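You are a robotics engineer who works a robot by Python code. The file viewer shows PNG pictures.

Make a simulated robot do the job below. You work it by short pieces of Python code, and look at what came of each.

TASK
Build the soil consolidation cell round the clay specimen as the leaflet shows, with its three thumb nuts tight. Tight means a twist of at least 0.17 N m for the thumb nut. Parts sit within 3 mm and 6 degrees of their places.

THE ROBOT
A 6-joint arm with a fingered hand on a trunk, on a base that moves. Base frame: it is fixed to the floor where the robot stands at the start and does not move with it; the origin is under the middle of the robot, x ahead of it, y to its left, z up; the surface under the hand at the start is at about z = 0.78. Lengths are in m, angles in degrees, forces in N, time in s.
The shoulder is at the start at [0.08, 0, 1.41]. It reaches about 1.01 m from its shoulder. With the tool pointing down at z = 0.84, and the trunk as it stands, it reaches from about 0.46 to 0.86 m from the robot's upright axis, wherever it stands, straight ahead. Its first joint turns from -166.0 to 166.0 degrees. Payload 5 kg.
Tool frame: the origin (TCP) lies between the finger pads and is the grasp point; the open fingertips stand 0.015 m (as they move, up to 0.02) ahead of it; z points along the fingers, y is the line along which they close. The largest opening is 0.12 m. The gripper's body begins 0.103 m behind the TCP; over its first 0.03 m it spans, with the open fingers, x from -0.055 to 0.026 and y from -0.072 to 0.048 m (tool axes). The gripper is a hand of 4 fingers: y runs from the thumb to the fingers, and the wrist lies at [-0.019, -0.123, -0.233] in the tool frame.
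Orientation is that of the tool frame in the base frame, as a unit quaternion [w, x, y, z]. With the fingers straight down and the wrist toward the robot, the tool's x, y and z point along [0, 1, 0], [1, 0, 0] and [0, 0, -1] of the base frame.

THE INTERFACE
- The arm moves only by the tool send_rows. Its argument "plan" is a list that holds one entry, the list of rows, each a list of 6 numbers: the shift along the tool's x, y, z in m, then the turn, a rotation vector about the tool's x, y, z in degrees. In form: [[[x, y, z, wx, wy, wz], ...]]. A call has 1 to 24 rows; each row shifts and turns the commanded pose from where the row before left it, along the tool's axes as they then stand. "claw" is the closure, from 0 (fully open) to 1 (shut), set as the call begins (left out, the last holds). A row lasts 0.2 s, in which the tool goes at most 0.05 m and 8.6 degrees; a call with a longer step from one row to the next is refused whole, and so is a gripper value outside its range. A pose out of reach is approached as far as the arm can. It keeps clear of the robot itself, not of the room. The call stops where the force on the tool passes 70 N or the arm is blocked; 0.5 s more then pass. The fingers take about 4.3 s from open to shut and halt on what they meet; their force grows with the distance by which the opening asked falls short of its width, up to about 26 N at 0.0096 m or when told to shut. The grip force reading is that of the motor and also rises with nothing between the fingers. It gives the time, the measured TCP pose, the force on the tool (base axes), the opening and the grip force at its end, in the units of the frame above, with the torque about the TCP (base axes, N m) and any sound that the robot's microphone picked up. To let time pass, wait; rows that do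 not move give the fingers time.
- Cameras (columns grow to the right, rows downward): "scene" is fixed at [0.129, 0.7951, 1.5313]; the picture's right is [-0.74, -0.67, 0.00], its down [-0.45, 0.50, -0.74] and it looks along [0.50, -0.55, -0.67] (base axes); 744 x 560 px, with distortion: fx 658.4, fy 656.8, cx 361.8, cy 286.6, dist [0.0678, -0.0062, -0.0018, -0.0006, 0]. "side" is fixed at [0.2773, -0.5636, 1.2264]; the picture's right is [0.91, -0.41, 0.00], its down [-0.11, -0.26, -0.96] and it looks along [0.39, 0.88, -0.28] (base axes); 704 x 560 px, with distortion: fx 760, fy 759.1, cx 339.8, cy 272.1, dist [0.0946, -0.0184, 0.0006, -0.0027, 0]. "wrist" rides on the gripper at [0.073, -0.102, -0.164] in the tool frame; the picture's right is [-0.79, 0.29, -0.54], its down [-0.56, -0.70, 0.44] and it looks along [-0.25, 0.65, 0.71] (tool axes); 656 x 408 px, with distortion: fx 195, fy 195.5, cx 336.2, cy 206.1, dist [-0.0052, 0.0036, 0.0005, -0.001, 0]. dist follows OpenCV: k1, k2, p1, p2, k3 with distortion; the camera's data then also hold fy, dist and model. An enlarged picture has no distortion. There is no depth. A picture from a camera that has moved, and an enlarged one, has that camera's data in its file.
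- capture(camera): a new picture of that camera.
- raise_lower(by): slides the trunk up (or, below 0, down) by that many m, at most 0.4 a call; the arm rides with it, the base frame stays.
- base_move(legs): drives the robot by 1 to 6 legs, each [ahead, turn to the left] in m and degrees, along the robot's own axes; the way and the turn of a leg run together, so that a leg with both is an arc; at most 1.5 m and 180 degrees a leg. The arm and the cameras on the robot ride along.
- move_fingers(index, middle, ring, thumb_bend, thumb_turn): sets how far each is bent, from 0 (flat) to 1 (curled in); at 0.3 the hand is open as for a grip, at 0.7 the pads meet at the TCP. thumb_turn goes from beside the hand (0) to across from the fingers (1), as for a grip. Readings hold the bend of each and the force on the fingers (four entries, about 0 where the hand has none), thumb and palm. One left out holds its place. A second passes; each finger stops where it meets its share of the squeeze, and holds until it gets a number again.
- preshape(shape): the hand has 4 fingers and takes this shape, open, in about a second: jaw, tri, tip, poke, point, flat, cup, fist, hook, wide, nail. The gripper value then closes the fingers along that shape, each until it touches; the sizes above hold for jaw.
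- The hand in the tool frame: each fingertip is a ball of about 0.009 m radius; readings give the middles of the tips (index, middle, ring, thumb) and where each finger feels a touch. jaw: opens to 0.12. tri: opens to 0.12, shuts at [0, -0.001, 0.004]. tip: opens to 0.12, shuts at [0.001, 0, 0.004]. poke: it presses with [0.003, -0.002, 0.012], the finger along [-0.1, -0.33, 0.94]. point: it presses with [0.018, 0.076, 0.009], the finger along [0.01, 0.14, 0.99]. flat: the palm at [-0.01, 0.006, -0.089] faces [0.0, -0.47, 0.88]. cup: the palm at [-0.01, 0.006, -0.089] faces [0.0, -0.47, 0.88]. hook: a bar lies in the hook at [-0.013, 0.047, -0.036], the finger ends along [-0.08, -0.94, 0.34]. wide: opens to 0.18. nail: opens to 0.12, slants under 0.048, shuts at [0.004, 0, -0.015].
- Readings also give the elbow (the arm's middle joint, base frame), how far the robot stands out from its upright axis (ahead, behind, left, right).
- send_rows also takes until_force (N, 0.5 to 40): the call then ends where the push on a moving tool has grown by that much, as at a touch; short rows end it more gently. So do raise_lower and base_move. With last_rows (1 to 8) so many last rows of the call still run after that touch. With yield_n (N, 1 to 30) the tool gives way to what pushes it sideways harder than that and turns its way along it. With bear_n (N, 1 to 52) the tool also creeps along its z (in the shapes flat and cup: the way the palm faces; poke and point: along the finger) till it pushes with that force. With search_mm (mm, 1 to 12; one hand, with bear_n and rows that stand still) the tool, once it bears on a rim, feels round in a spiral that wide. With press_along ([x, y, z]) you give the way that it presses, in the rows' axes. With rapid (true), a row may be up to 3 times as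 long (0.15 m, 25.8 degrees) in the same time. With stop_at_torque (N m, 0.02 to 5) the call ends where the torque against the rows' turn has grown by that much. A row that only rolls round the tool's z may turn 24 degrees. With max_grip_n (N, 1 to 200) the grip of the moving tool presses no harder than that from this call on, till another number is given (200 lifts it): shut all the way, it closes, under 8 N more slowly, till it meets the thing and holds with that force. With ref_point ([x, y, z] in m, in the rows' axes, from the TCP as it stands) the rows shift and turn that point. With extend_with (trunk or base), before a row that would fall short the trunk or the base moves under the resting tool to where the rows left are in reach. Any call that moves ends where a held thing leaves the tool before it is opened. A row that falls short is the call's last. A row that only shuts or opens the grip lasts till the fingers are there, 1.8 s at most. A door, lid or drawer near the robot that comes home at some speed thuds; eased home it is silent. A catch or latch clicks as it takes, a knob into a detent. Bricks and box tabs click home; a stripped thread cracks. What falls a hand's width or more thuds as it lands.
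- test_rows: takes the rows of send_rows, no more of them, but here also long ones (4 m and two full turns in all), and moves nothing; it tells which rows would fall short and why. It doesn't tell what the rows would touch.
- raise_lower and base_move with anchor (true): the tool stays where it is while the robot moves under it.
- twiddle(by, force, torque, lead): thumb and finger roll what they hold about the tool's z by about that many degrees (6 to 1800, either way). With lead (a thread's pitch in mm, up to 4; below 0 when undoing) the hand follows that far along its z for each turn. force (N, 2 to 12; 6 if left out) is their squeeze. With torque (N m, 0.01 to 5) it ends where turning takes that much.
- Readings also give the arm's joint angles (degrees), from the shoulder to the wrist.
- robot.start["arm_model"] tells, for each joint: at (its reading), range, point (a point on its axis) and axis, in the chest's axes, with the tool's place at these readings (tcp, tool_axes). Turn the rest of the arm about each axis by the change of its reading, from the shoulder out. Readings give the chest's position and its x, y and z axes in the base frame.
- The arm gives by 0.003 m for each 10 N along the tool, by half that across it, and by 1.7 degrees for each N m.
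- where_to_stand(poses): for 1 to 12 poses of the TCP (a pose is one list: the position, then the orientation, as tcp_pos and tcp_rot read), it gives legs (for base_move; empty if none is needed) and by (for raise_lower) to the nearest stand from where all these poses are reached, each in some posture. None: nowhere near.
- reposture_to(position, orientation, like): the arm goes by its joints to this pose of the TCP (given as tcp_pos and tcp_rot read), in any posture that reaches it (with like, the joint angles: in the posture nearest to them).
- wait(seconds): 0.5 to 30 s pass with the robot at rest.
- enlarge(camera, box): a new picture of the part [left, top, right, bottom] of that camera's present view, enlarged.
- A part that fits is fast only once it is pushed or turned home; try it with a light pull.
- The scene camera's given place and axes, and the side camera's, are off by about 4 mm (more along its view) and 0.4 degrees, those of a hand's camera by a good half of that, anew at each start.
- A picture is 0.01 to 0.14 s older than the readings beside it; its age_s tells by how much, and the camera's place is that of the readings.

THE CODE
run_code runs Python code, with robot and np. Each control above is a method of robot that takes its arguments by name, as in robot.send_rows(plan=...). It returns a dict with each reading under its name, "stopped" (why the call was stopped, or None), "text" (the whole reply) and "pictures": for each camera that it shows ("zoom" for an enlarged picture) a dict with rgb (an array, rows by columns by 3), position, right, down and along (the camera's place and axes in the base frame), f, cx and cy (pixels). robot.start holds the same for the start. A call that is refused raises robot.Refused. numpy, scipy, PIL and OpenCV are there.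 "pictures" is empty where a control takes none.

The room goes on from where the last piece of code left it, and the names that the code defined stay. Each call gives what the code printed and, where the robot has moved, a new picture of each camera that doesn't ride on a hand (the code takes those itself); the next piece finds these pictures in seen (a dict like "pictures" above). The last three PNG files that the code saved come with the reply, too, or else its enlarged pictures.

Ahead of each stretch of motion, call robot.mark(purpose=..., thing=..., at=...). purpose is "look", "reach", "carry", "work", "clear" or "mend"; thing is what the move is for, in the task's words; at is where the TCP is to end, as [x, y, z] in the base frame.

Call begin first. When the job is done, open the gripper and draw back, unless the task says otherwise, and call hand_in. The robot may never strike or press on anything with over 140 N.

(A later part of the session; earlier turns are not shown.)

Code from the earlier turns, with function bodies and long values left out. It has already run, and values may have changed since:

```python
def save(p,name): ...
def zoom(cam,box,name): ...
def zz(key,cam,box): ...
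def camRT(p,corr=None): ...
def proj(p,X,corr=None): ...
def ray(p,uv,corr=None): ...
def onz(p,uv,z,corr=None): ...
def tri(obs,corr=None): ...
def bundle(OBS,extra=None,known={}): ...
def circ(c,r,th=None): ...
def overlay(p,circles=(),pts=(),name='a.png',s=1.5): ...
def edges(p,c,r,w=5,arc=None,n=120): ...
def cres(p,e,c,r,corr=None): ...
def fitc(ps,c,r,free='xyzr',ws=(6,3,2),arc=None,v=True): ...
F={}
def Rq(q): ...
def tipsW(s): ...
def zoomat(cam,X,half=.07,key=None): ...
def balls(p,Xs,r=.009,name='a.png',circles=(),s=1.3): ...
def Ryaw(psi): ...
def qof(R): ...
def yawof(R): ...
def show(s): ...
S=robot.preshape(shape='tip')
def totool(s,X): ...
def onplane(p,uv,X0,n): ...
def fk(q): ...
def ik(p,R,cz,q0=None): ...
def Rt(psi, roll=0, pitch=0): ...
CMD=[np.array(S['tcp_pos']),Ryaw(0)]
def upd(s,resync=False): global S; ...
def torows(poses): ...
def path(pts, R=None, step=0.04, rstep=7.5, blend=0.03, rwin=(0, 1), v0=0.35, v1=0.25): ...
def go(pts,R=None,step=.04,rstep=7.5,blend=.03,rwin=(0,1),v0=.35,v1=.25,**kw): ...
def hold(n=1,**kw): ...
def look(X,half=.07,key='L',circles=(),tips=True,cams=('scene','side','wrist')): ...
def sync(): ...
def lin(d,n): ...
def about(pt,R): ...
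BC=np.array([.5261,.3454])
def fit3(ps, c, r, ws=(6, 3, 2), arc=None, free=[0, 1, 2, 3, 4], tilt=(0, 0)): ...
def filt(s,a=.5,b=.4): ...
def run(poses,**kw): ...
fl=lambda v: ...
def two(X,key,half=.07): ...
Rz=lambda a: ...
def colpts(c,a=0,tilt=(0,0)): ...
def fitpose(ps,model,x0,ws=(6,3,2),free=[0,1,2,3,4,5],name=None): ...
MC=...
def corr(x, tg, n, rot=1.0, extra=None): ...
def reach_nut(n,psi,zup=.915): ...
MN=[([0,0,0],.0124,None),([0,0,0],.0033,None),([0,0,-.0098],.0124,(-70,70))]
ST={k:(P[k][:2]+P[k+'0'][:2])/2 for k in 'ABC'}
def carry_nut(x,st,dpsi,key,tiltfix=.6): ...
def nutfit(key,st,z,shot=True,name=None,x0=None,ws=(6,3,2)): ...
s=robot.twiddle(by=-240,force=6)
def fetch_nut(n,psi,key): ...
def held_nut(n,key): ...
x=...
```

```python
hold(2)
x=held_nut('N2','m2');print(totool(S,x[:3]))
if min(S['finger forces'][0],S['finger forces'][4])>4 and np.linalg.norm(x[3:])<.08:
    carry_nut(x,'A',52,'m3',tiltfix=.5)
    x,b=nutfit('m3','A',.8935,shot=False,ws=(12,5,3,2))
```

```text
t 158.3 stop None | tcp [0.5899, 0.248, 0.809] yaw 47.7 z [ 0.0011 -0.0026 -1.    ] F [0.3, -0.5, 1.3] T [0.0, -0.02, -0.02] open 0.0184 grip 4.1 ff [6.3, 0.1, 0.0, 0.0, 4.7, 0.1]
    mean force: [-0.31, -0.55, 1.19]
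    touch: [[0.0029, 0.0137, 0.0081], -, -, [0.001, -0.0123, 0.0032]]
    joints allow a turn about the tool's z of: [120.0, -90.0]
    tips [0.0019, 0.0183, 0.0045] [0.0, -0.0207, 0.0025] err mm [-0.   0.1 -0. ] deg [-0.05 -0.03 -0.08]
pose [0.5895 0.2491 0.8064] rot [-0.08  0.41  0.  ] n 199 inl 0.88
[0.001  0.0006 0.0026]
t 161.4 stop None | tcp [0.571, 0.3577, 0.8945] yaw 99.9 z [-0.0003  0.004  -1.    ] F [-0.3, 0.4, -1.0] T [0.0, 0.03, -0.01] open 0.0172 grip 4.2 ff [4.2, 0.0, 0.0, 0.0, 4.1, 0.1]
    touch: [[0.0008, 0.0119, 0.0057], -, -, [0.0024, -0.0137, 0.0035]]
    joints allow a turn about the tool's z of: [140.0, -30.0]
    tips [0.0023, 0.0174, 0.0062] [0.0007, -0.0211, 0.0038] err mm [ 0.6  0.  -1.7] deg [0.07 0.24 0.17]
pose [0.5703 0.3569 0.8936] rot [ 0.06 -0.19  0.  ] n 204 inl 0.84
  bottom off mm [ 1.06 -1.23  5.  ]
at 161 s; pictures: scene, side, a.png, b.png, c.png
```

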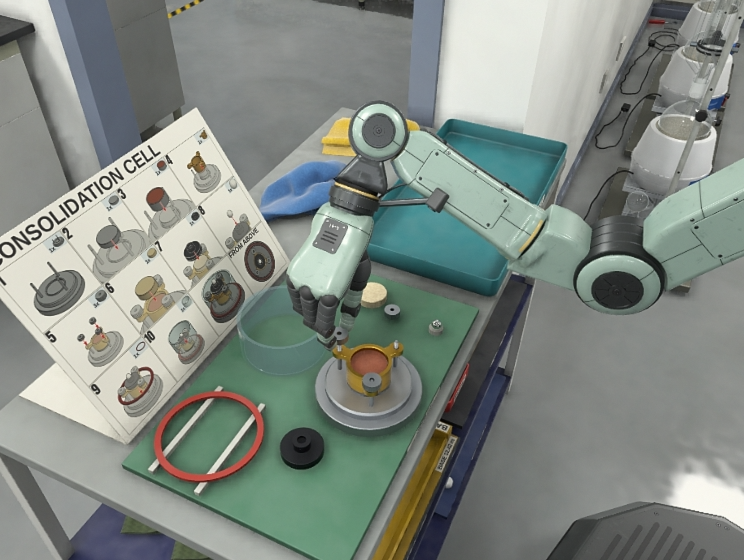

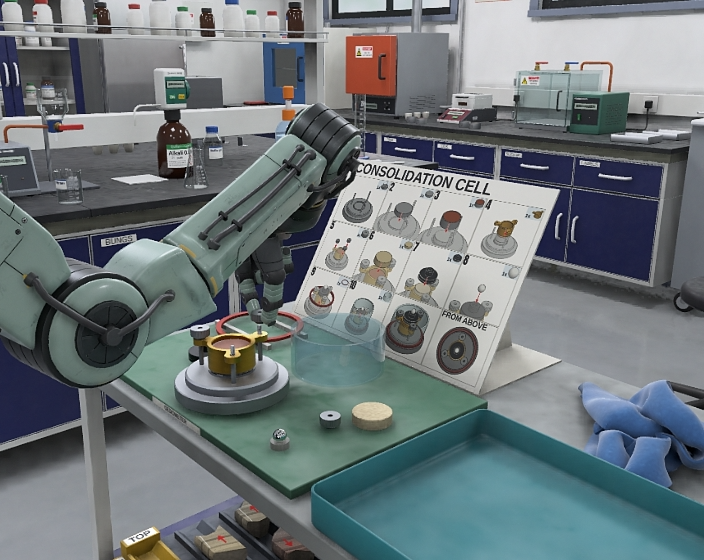

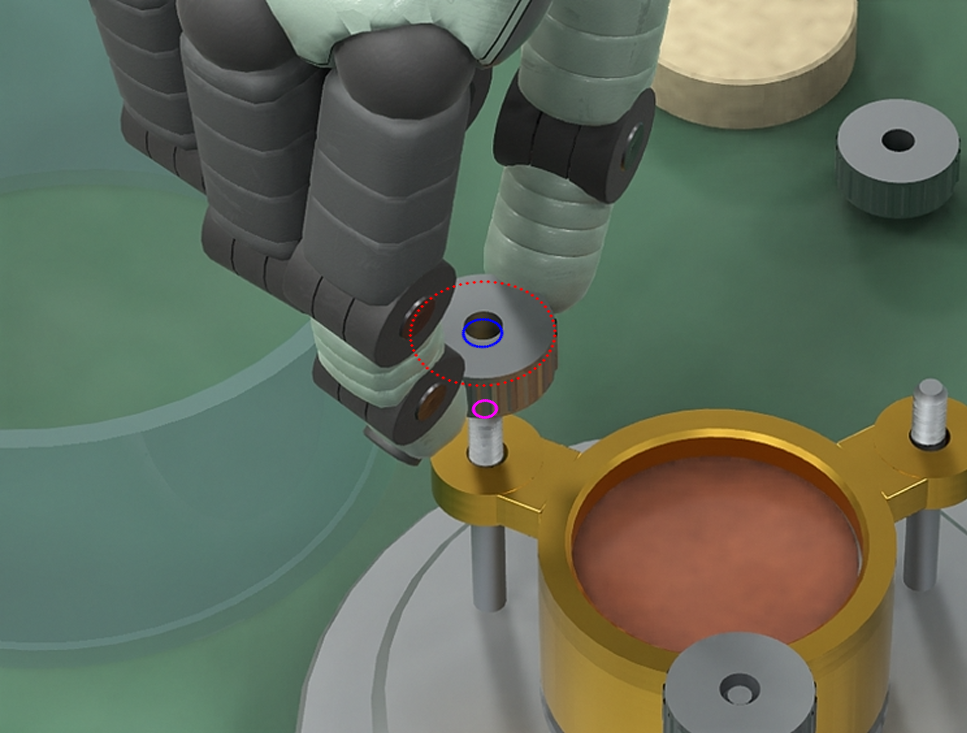

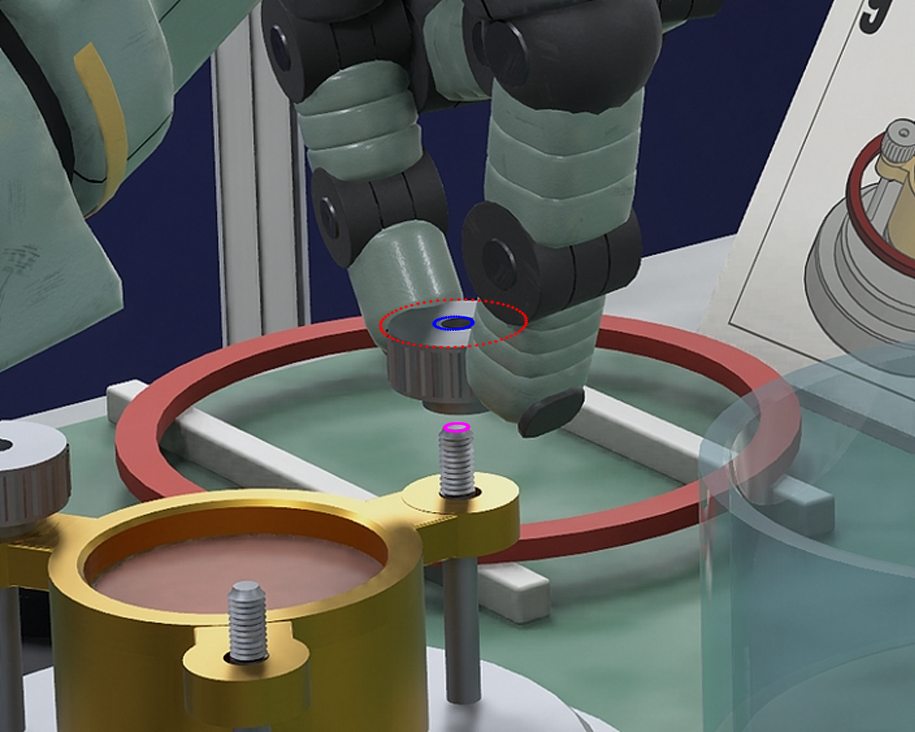

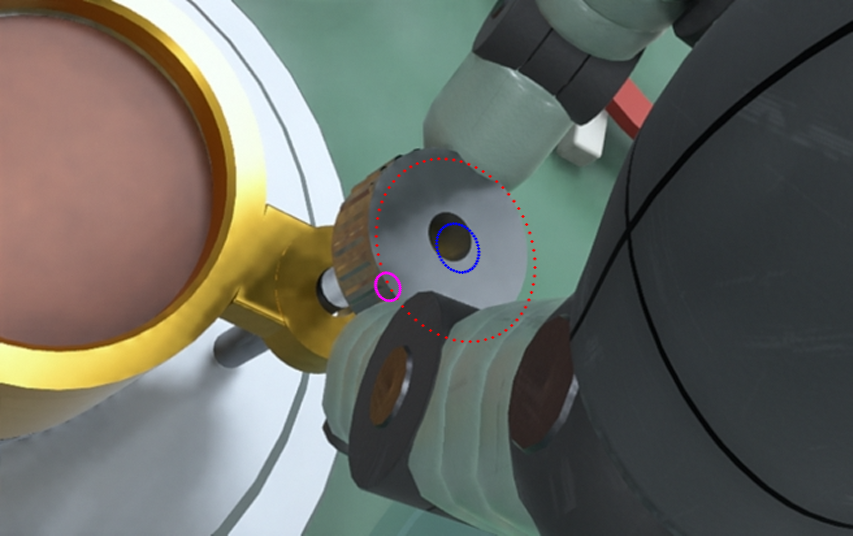

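```python
def seat_nut(st,key,b):
    run(lin(np.r_[(ST[st]-b[:2])*.85,.8760-b[2]],3))
    x,b=nutfit(key+'a',st,.890,name=1)
    if np.linalg.norm(ST[st]-b[:2])>.0007:
        run(lin(np.r_[(ST[st]-b[:2])*.75,min(0,.8752-b[2])],2))
        x,b=nutfit(key+'a',st,.8892,name=1)
    if np.linalg.norm(ST[st]-b[:2])<=.0008:
        e=np.r_[(ST[st]-b[:2])*.6,-.0005];d=.8660-b[2]
        run(lin(e,1)+[(p+e,R) for p,R in lin([0,0,d],9)],until_force=2.5)
        x,b=nutfit(key+'b',st,.8808,name=1,ws=(9,4,2))
    return x,b
x,b=seat_nut('A','m4',b);print(totool(S,x[:3]))
```

```text
t 162.5 stop None | tcp [0.5688, 0.3588, 0.8917] yaw 99.9 z [-0.0003  0.004  -1.    ] F [0.8, -0.5, -0.6] T [0.0, 0.0, -0.01] open 0.0172 grip 4.2 ff [4.1, 0.0, 0.1, 0.1, 4.0, 0.0]
    touch: [[0.0027, 0.0111, 0.0064], -, -, [0.002, -0.0129, 0.0045]]
    joints allow a turn about the tool's z of: [140.0, -30.0]
    tips [0.0023, 0.0174, 0.0062] [0.0007, -0.0211, 0.0038] err mm [-1.   0.1 -0. ] deg [0.04 0.14 0.1 ]
pose [0.569  0.3582 0.8906] rot [ 0.16 -0.46  0.  ] n 211 inl 0.75
  bottom off mm [-0.12  0.18  2.  ]
t 164.6 stop None | tcp [0.5692, 0.3591, 0.8816] yaw 99.9 z [-0.0003  0.004  -1.    ] F [-0.3, -0.4, 0.3] T [0.0, -0.02, -0.01] open 0.0185 grip 3.7 ff [4.3, 0.0, 0.0, 0.0, 4.2, 0.0]
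    touch: [[0.0023, 0.012, 0.0059], -, -, [0.0023, -0.0134, 0.0034]]
    joints allow a turn about the tool's z of: [150.0, -30.0]
    tips [0.0023, 0.019, 0.0049] [0.0004, -0.0207, 0.0029] err mm [-0.2  0.4  1. ] deg [0.03 0.09 0.06]
pose [0.5692 0.3581 0.8805] rot [0.88 0.26 0.  ] n 228 inl 0.81
  bottom off mm [-0.13  0.2  -8.15]
[ 0.0002 -0.001   0.0011]
at 165 s; pictures: scene, side, a.png, b.png
```

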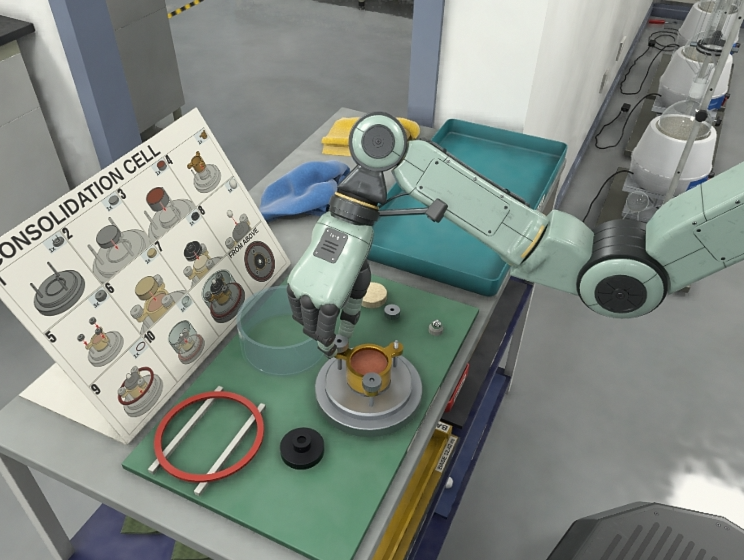

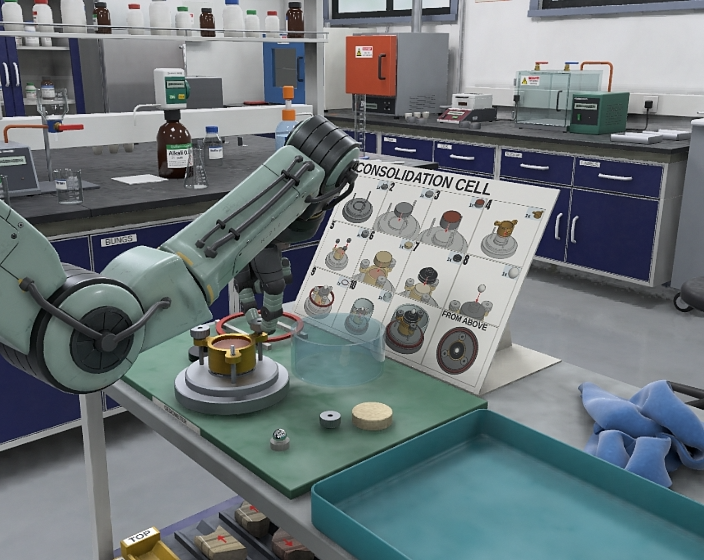

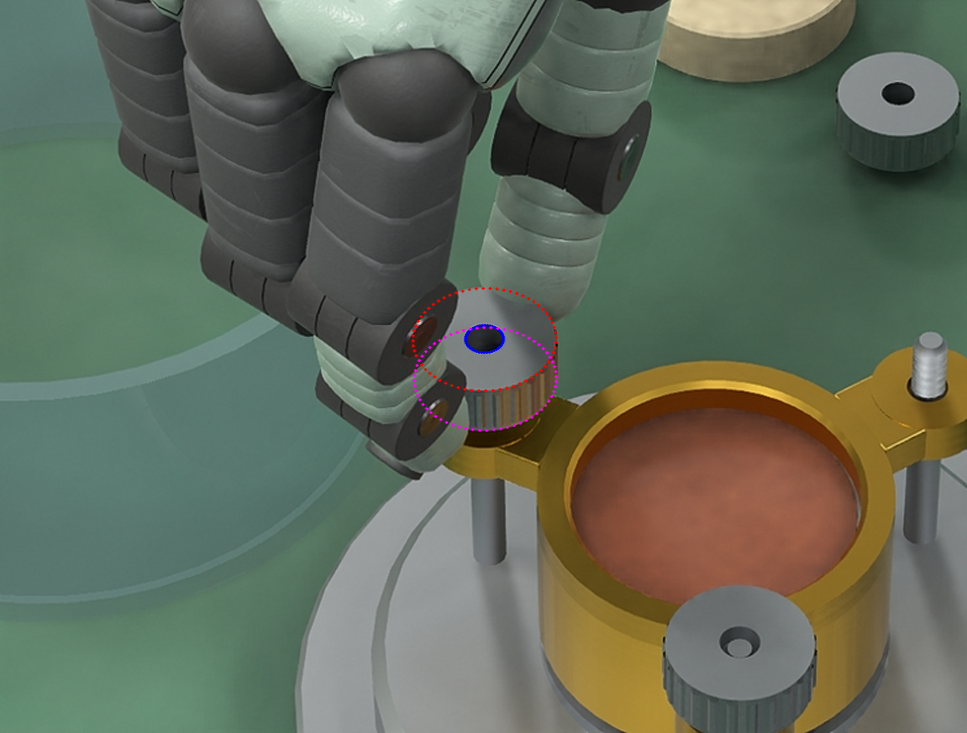

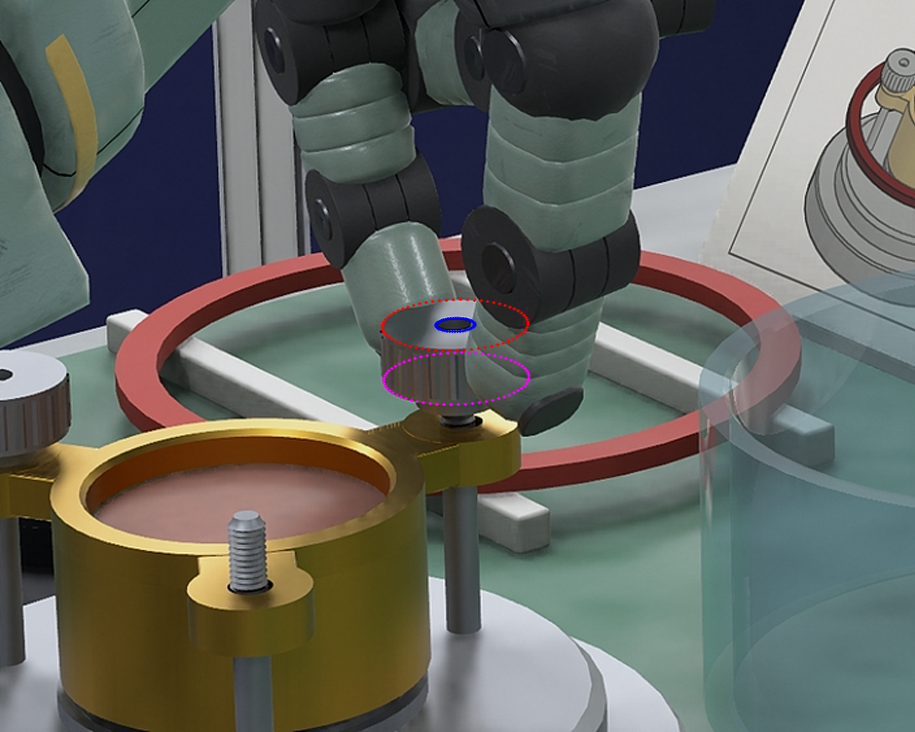

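```python
robot.mark(purpose='work',thing='thumb nut',at=fl(np.r_[ST['A'],.877]))
s=robot.twiddle(by=900,force=6,torque=.1,lead=1.7);upd(s);CMD[0]=np.array(s['tcp_pos'])
x,b=nutfit('m6','A',.8768,name=1,ws=(12,4,2))
xc=fitpose(two(np.r_[BC,.86],'k8'),MC,[.5261,.3454,.8625,0,0,0.0])
```

```text
t 206.4 stop None | tcp [0.5686, 0.3589, 0.8777] yaw 99.9 z [-0.0003  0.004  -1.    ] F [-0.8, -1.0, -0.1] T [0.0, 0.02, 0.0] open 0.0221 grip 0.1 ff [0.1, 0.0, 0.0, 0.0, 0.1, 0.0]
    fingers rolled: 900.0
    strokes: 21
    tips [0.01, 0.0211, 0.0055] [-0.0091, -0.0221, 0.0035] err mm [-0.7  0.  -3.4] deg [0.02 0.05 0.04]
pose [0.5692 0.358  0.8767] rot [0.71 0.03 0.  ] n 237 inl 0.78
  bottom off mm [ -0.07   0.1  -11.85]
pose [0.5266 0.3451 0.8625] rot [-0.03 -0.26  0.18] n 964 inl 0.76
at 207 s; pictures: scene, side, a.png, b.png
```

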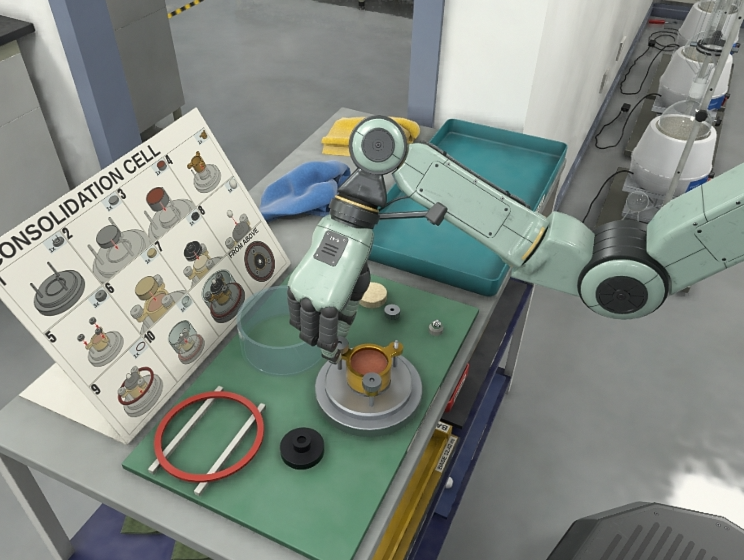

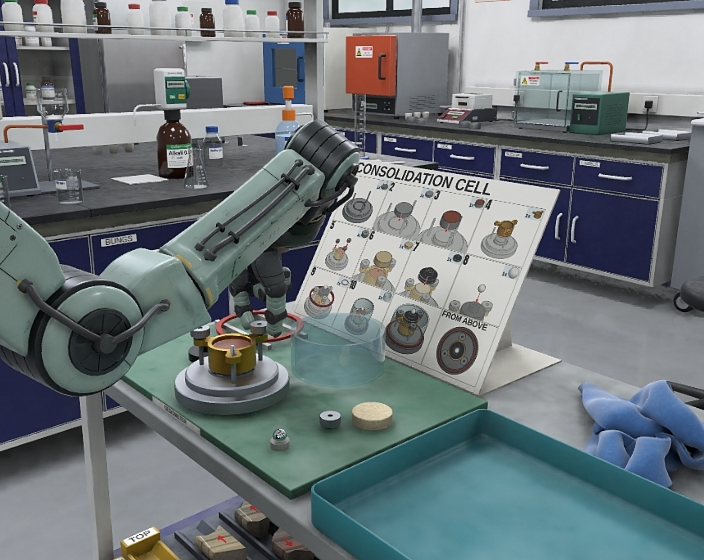

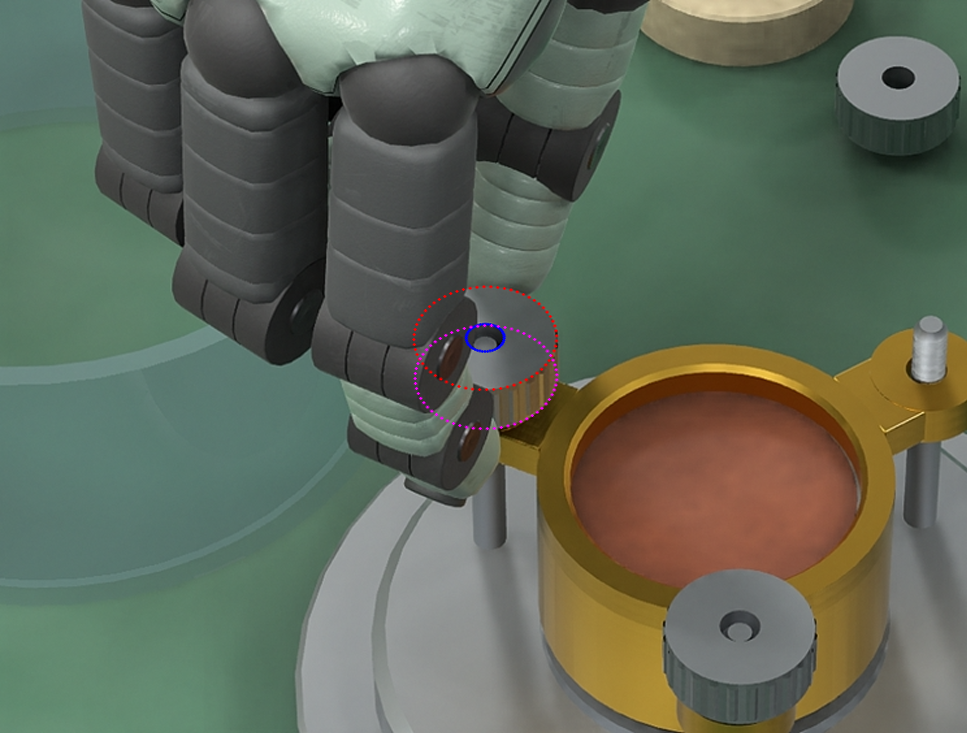

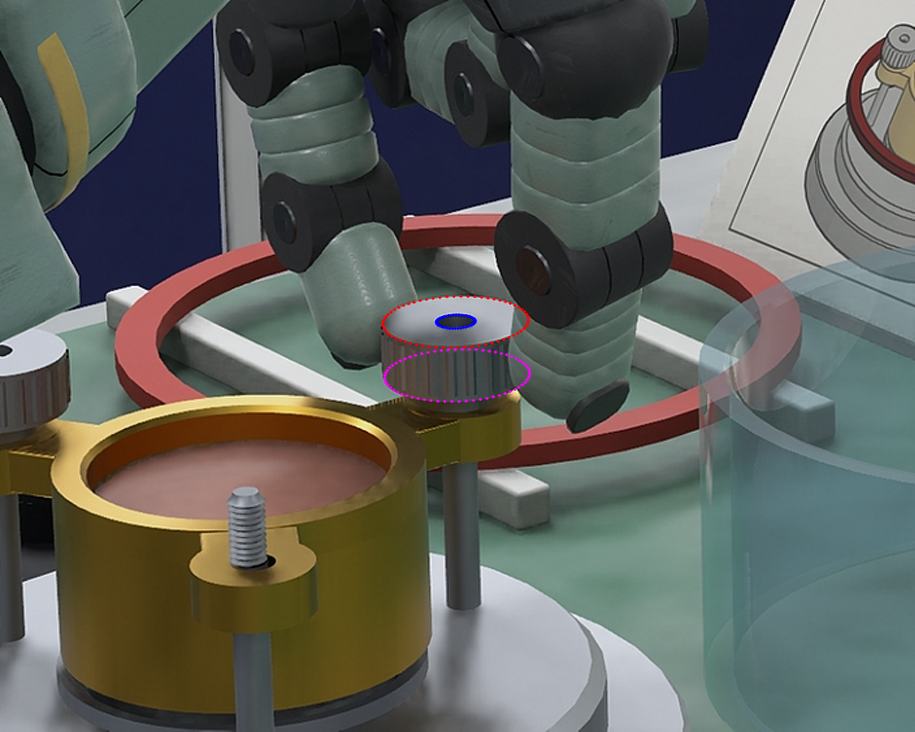

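```python
robot.mark(purpose='clear',thing='thumb nut',at=fl(np.r_[CMD[0][:2],.915]))
hold(1,claw=.70)
Rn=Rt(42,0,0);tgt=np.r_[F['N1'][:2],.8093]-Rn@[.0006,.0012,0]
robot.mark(purpose='reach',thing='thumb nut',at=fl(tgt))
go([np.r_[CMD[0][:2],.92],np.r_[tgt[:2],.91],tgt],Rn,step=.028,blend=.022,rwin=(.12,.85),v1=.1)
look(F['N1'][:3]+[0,0,.01],half=.05,key='p1',circles=[(F['N1'][:3],F['N1'][3])]);
```

```text
t 207.1 stop None | tcp [0.5684, 0.3589, 0.8776] yaw 99.9 z [-0.0003  0.004  -1.    ] F [0.1, -0.9, 0.8] T [0.0, -0.01, 0.02] open 0.0363 grip 0.2 ff [0.0, 0.1, 0.0, 0.0, 0.1, 0.0]
    mean force: [0.34, -0.1, 0.19]
    joints allow a turn about the tool's z of: [150.0, -30.0]
    tips [0.0007, 0.0262, 0.0049] [0.0003, -0.0281, 0.0029] err mm [-0.2  0.  -0.1] deg [0.02 0.05 0.04]
t 210.3 stop None | tcp [0.6057, 0.2003, 0.8078] yaw 42.0 z [ 0.0018 -0.0008 -1.    ] F [-0.2, -0.2, 0.0] T [-0.01, 0.0, -0.02] open 0.0367 grip 0.0 ff [0.0, 0.1, 0.0, 0.0, 0.0, 0.0]
    joints allow a turn about the tool's z of: [110.0, -80.0]
    tips [0.0008, 0.0271, 0.005] [0.0003, -0.0281, 0.0029] err mm [ 1.1 -0.1 -1.5] deg [-0.05 -0.1  -0.01]
at 210 s; pictures: scene, side, a.png, b.png, c.png
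```

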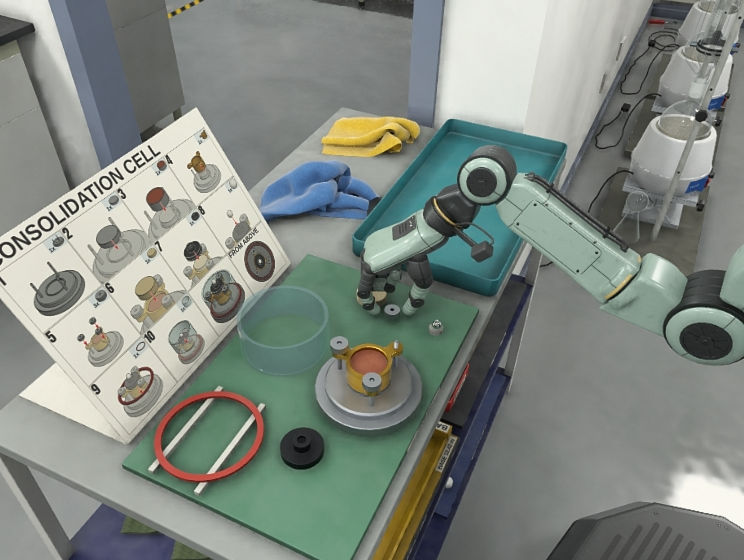

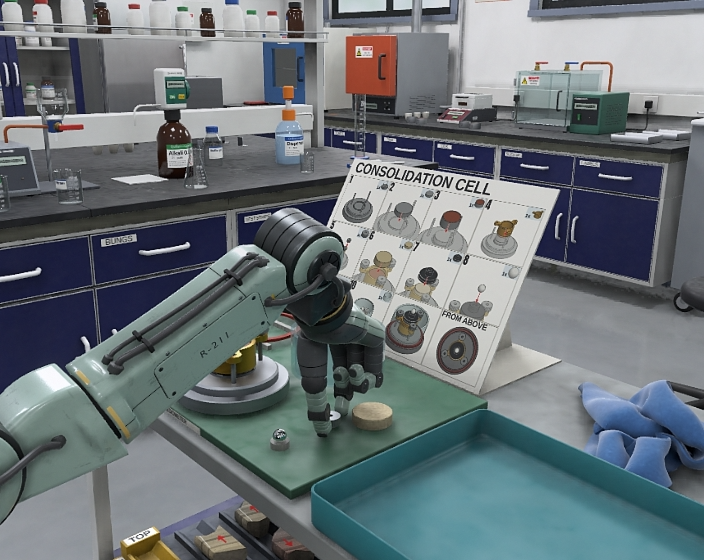

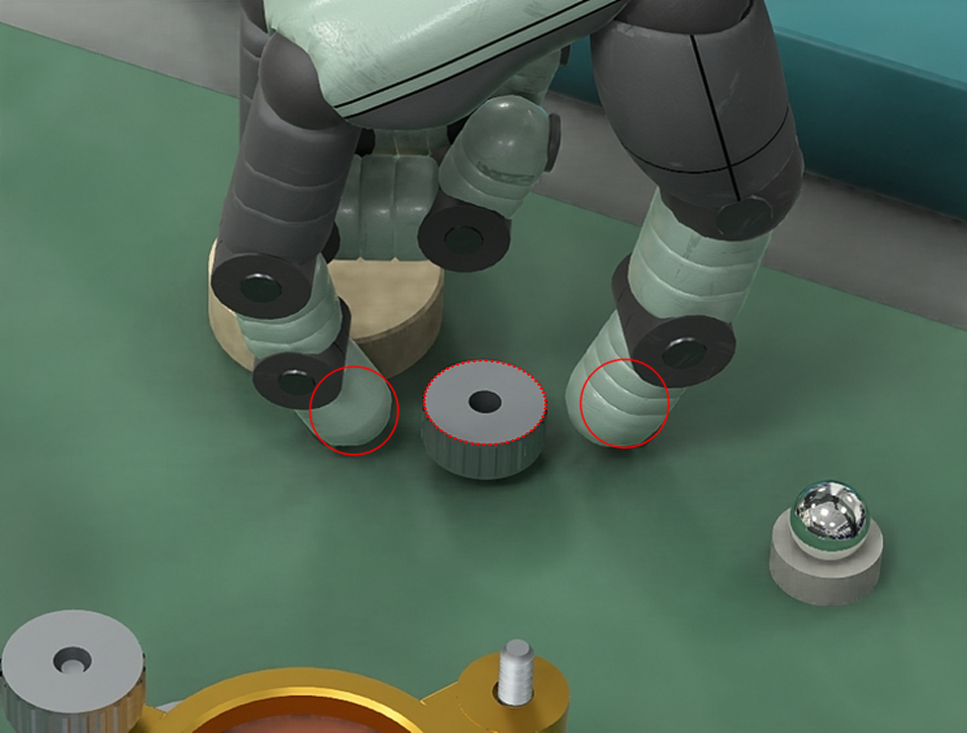

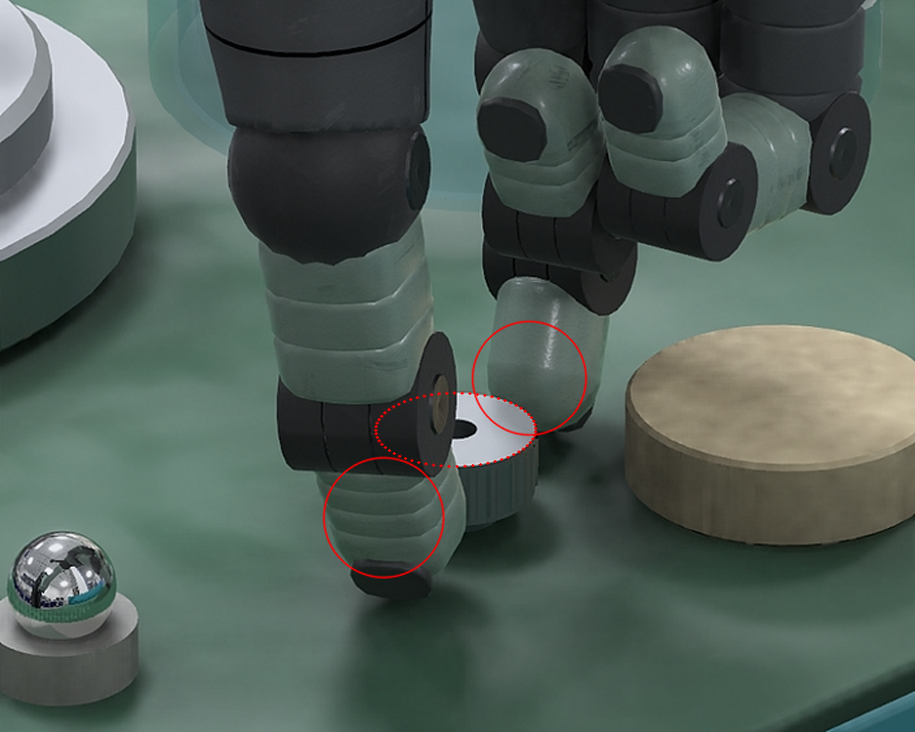

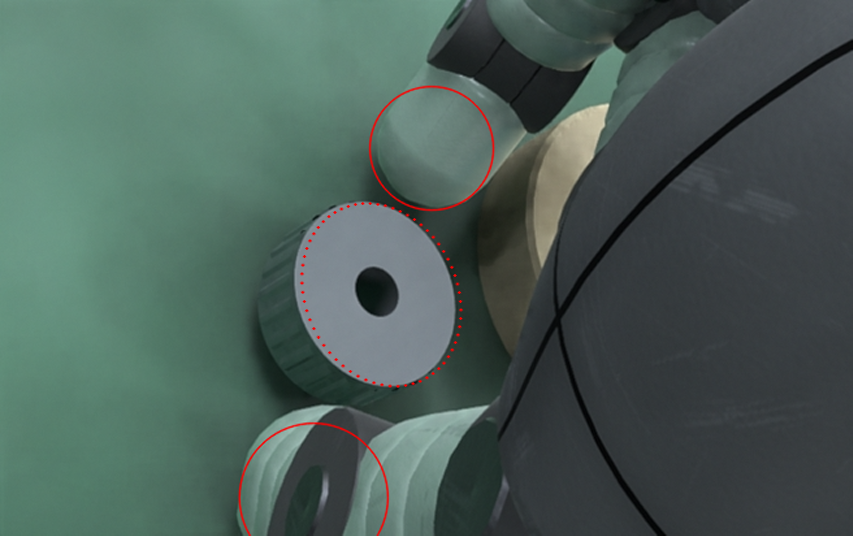

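```python
hold(1,claw=1,max_grip_n=9)
x=held_nut('N1','p2');print(totool(S,x[:3]))
if min(S['finger forces'][0],S['finger forces'][4])>3.5 and np.linalg.norm(x[3:])<.08:
    carry_nut(x,'B',-42,'p3',tiltfix=.5)
    x,b=nutfit('p3','B',.8935,shot=False,ws=(12,5,3,2))
```

```text
t 212.0 stop None | tcp [0.6057, 0.2002, 0.8078] yaw 42.0 z [ 0.0018 -0.0008 -1.    ] F [0.3, 0.4, 0.6] T [0.02, -0.04, 0.01] open 0.0202 grip 3.6 ff [7.8, 0.1, 0.1, 0.0, 7.3, 0.1]
    mean force: [0.09, 0.0, -0.03]
    touch: [[0.0029, 0.0112, 0.005], -, -, [0.0032, -0.0133, 0.0035]]
    joints allow a turn about the tool's z of: [110.0, -80.0]
    tips [0.0011, 0.0167, 0.0046] [-0.0003, -0.021, 0.0033] err mm [ 0.5 -0.2 -0.8] deg [-0.03 -0.06 -0.  ]
pose [0.6043 0.2025 0.8062] rot [-0.18 -0.13  0.  ] n 199 inl 0.82
[0.0026 0.0005 0.0016]
t 215.1 stop None | tcp [0.5164, 0.2985, 0.8958] yaw 0.2 z [-0.0014 -0.0014 -1.    ] F [0.3, 0.0, -0.5] T [0.04, 0.0, 0.01] open 0.0183 grip 3.4 ff [3.5, 0.1, 0.1, 0.0, 3.3, 0.1]
    touch: [[0.0032, 0.0105, 0.0052], -, -, [0.0031, -0.0129, 0.0037]]
    joints allow a turn about the tool's z of: [30.0, -100.0]
    tips [0.0011, 0.0182, 0.0047] [0.0003, -0.021, 0.0025] err mm [ 1.6 -0.8  0.3] deg [-0.12  0.12  0.17]
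pose [0.5167 0.303  0.8933] rot [-0.69  1.25  0.  ] n 267 inl 0.83
  bottom off mm [0.95 1.16 4.73]
at 215 s; pictures: scene, side, a.png, b.png, c.png
```

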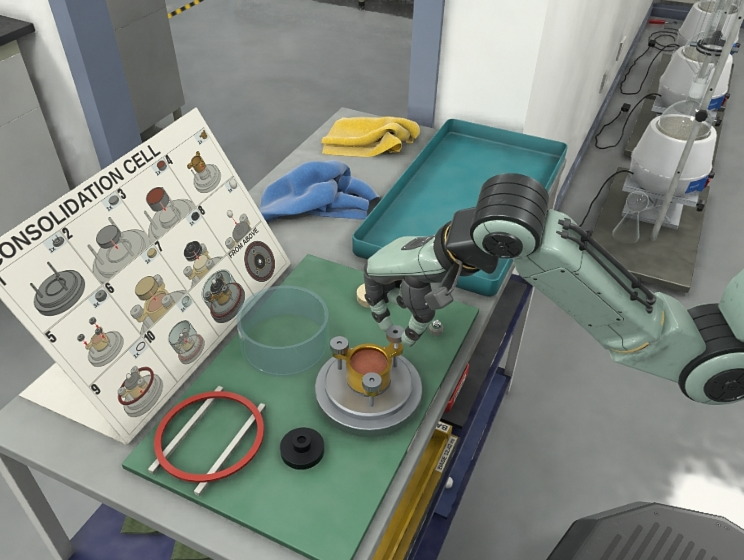

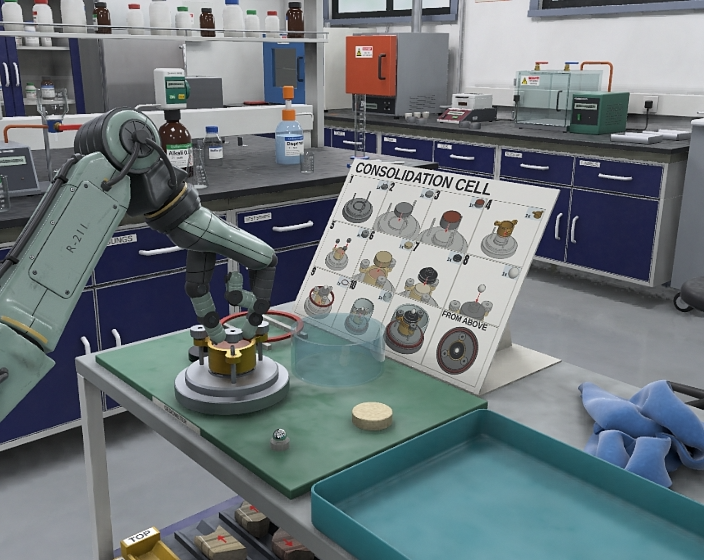

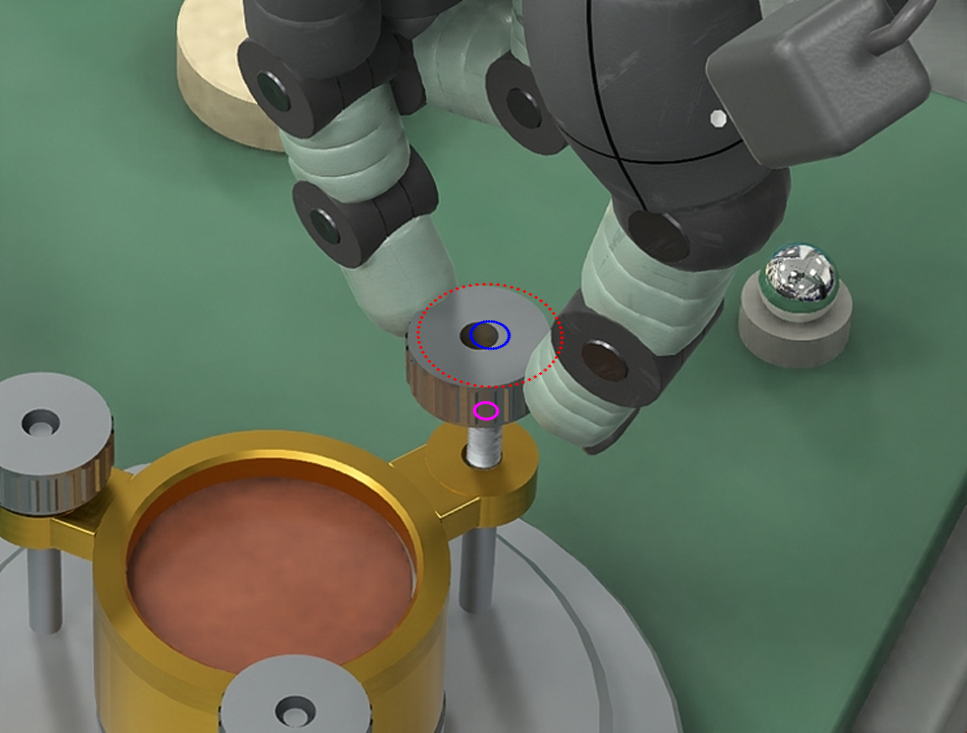

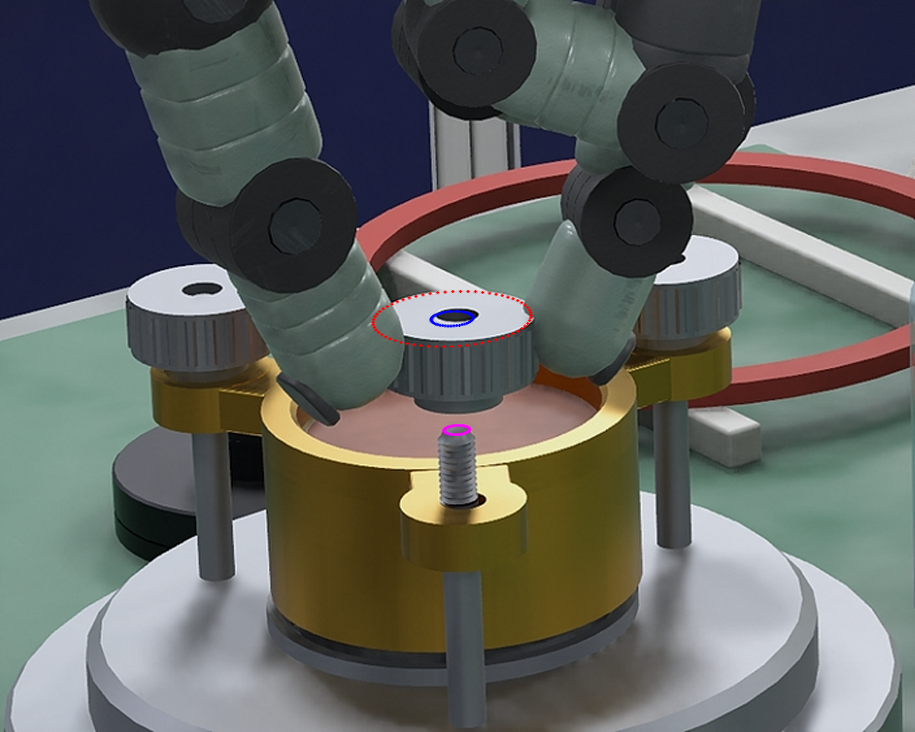

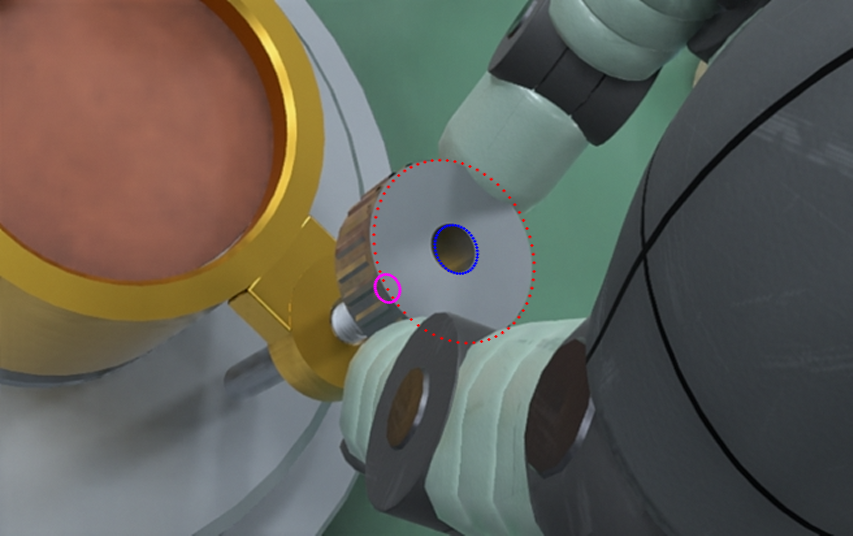

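```python
x,b=seat_nut('B','p4',b);print(totool(S,x[:3]))
```

```text
t 216.0 stop None | tcp [0.5141, 0.298, 0.8929] yaw 0.2 z [-0.0014 -0.0014 -1.    ] F [0.1, 0.8, -0.3] T [-0.03, -0.02, -0.03] open 0.0181 grip 4.6 ff [3.4, 0.0, 0.1, 0.1, 3.4, 0.0]
    touch: [[0.0028, 0.0108, 0.0049], -, -, [0.0031, -0.0126, 0.0046]]
    joints allow a turn about the tool's z of: [30.0, -100.0]
    tips [0.0011, 0.0182, 0.0047] [0.0003, -0.021, 0.0025] err mm [-0.7  0.1  0.6] deg [-0.07  0.07  0.1 ]
pose [0.5153 0.3028 0.8908] rot [-0.6   1.57  0.  ] n 271 inl 0.82
  bottom off mm [-0.49  0.96  2.25]
t 216.7 stop None | tcp [0.5137, 0.2972, 0.8901] yaw 0.2 z [-0.0014 -0.0014 -1.    ] F [0.8, -0.6, -0.5] T [0.01, 0.04, -0.03] open 0.0181 grip 4.4 ff [3.5, 0.0, 0.1, 0.0, 3.4, 0.2]
    touch: [[0.0037, 0.0109, 0.0045], -, -, [0.0028, -0.0131, 0.0034]]
    joints allow a turn about the tool's z of: [30.0, -110.0]
    tips [0.0011, 0.0182, 0.0047] [0.0003, -0.021, 0.0025] err mm [-1.1 -0.  -0.9] deg [-0.04  0.04  0.06]
pose [0.5153 0.3015 0.888 ] rot [-0.74  1.59  0.  ] n 274 inl 0.74
  bottom off mm [-0.48 -0.34 -0.6 ]
t 219.1 stop None | tcp [0.5143, 0.2972, 0.8823] yaw 0.2 z [-0.0014 -0.0014 -1.    ] F [1.2, 0.1, 0.3] T [0.01, -0.02, -0.02] open 0.0182 grip 4.8 ff [3.5, 0.0, 0.0, 0.0, 3.5, 0.0]
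    touch: [[0.0029, 0.011, 0.0048], -, -, [0.0037, -0.0132, 0.003]]
    joints allow a turn about the tool's z of: [30.0, -110.0]
    tips [0.0011, 0.0182, 0.0047] [0.0003, -0.0209, 0.0033] err mm [-0.2 -0.2  0.3] deg [-0.03  0.03  0.04]
pose [0.5153 0.3016 0.8803] rot [ 0.53 -0.33  0.  ] n 266 inl 0.84
  bottom off mm [-0.06 -0.   -8.29]
[0.0044 0.001  0.002 ]
at 219 s; pictures: scene, side, a.png, b.png
```

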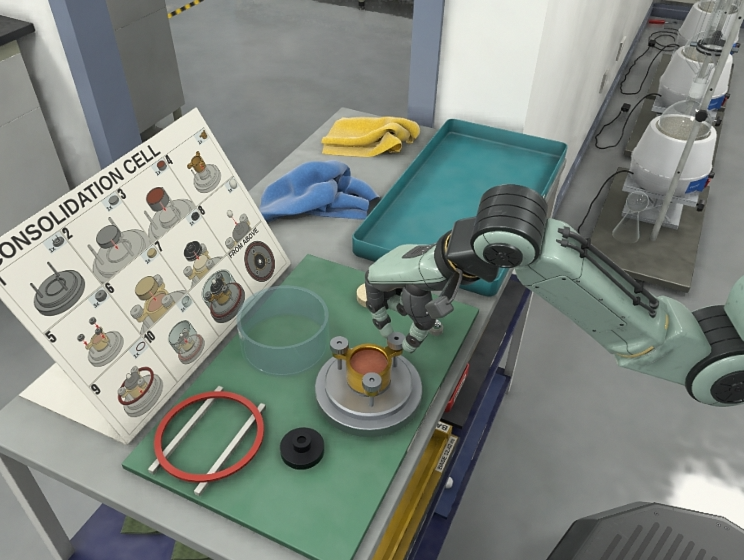

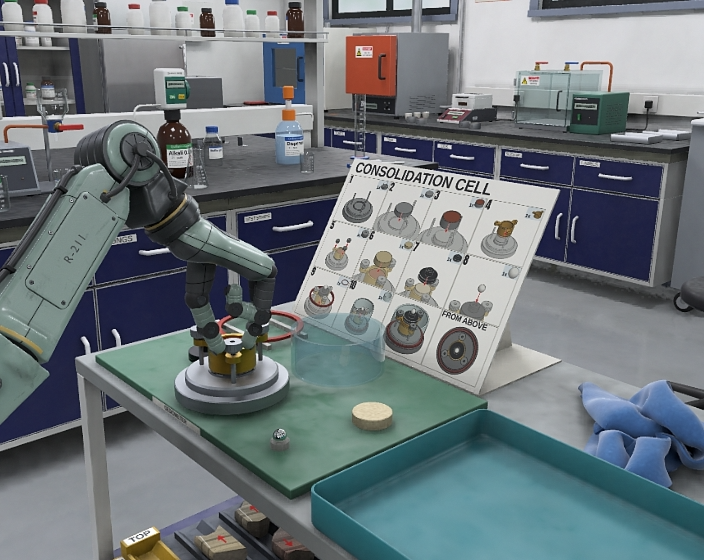

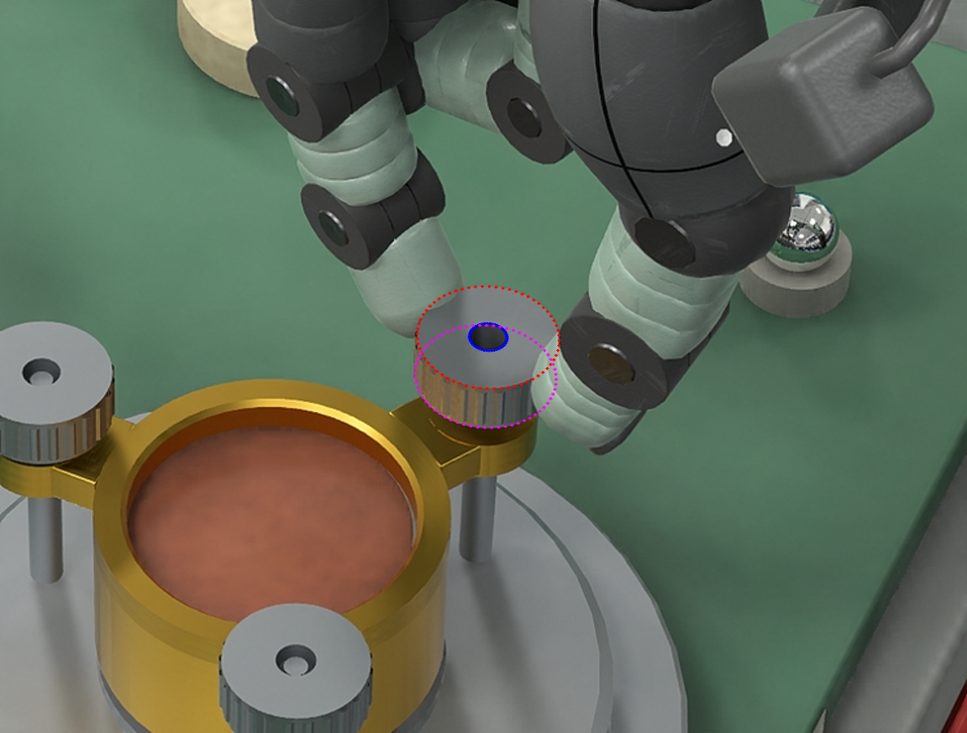

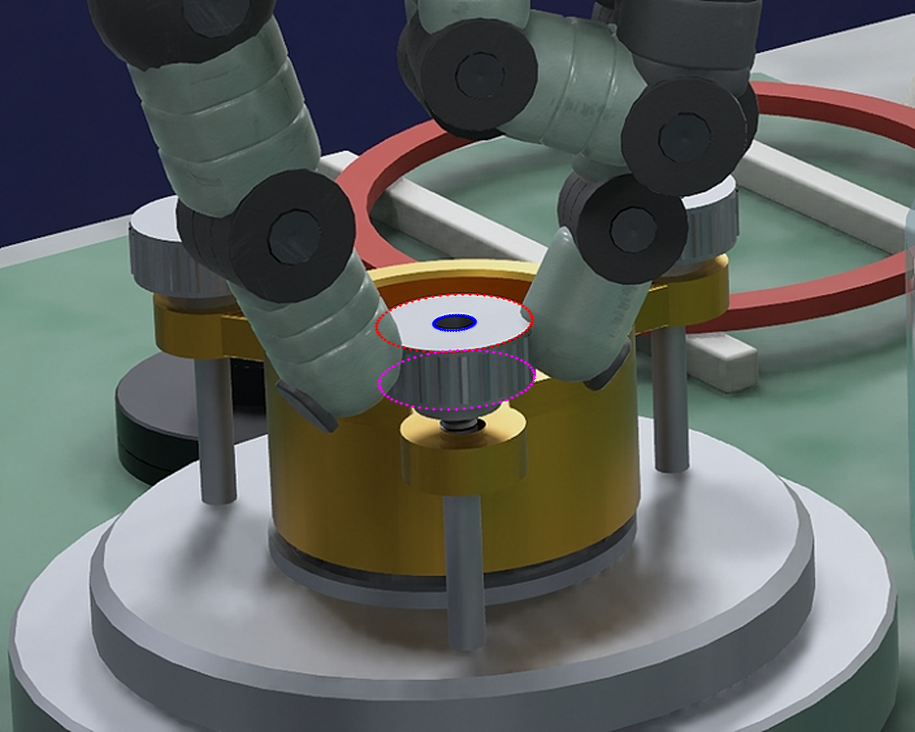

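```python
robot.mark(purpose='work',thing='thumb nut',at=fl(np.r_[ST['B'],.877]))
Rn=Rt(10)
tg=np.r_[ST['B'],.8807]-Rn@[.0008,.0008,0]
run([(CMD[0],CMD[1]),(CMD[0],CMD[1])]+path([tg],Rn,step=.003,rstep=6),claw=.72,max_grip_n=200)
s=robot.twiddle(by=900,force=6,torque=.1,lead=1.6);upd(s);CMD[0]=np.array(s['tcp_pos'])
x,b=nutfit('p6','B',.8768,name=1,ws=(12,4,2))
xc=fitpose(two(np.r_[BC,.86],'k8'),MC,[.5261,.3454,.8625,0,0,0.0])
```

```text
t 221.4 stop None | tcp [0.5149, 0.3005, 0.8798] yaw 9.5 z [ 0.0028  0.0002 -1.    ] F [0.2, -0.3, -1.2] T [0.0, 0.02, -0.01] open 0.0359 grip 0.0 ff [0.2, 0.0, 0.0, 0.0, 0.0, 0.1]
    joints allow a turn about the tool's z of: [40.0, -100.0]
    tips [0.0008, 0.0261, 0.0049] [0.0004, -0.0274, 0.0026] err mm [ 0.1 -0.3 -0.9] deg [ 0.01 -0.16 -0.51]
t 299.4 stop the force on the tool changed by as much as was asked; the commanded pose is now the measured one | tcp [0.5131, 0.3015, 0.8842] yaw 47.7 z [ 0.0382  0.0045 -0.9993] F [0.8, -0.4, 2.7] T [0.12, -0.11, 0.01] open 0.108 grip 0.0 ff [2.2, 0.0, 0.0, 0.1, 0.0, 0.1]
    touch: [[0.0, 0.0684, 0.0095], -, -, -]
    fingers rolled: 820.0
    strokes: 19
    tips [0.0, 0.0684, 0.0031] [0.0003, -0.0689, 0.0021] err mm [-1.7  0.9  4. ] deg [-0.5  -2.13 37.85]
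pose [0.5152 0.3017 0.8772] rot [ 0.82 -0.06  0.  ] n 304 inl 0.83
  bottom off mm [ -0.23   0.24 -11.37]
pose [0.5257 0.346  0.8624] rot [ 0.07 -0.28 -0.04] n 833 inl 0.78
at 303 s; pictures: scene, side, a.png, b.png
```

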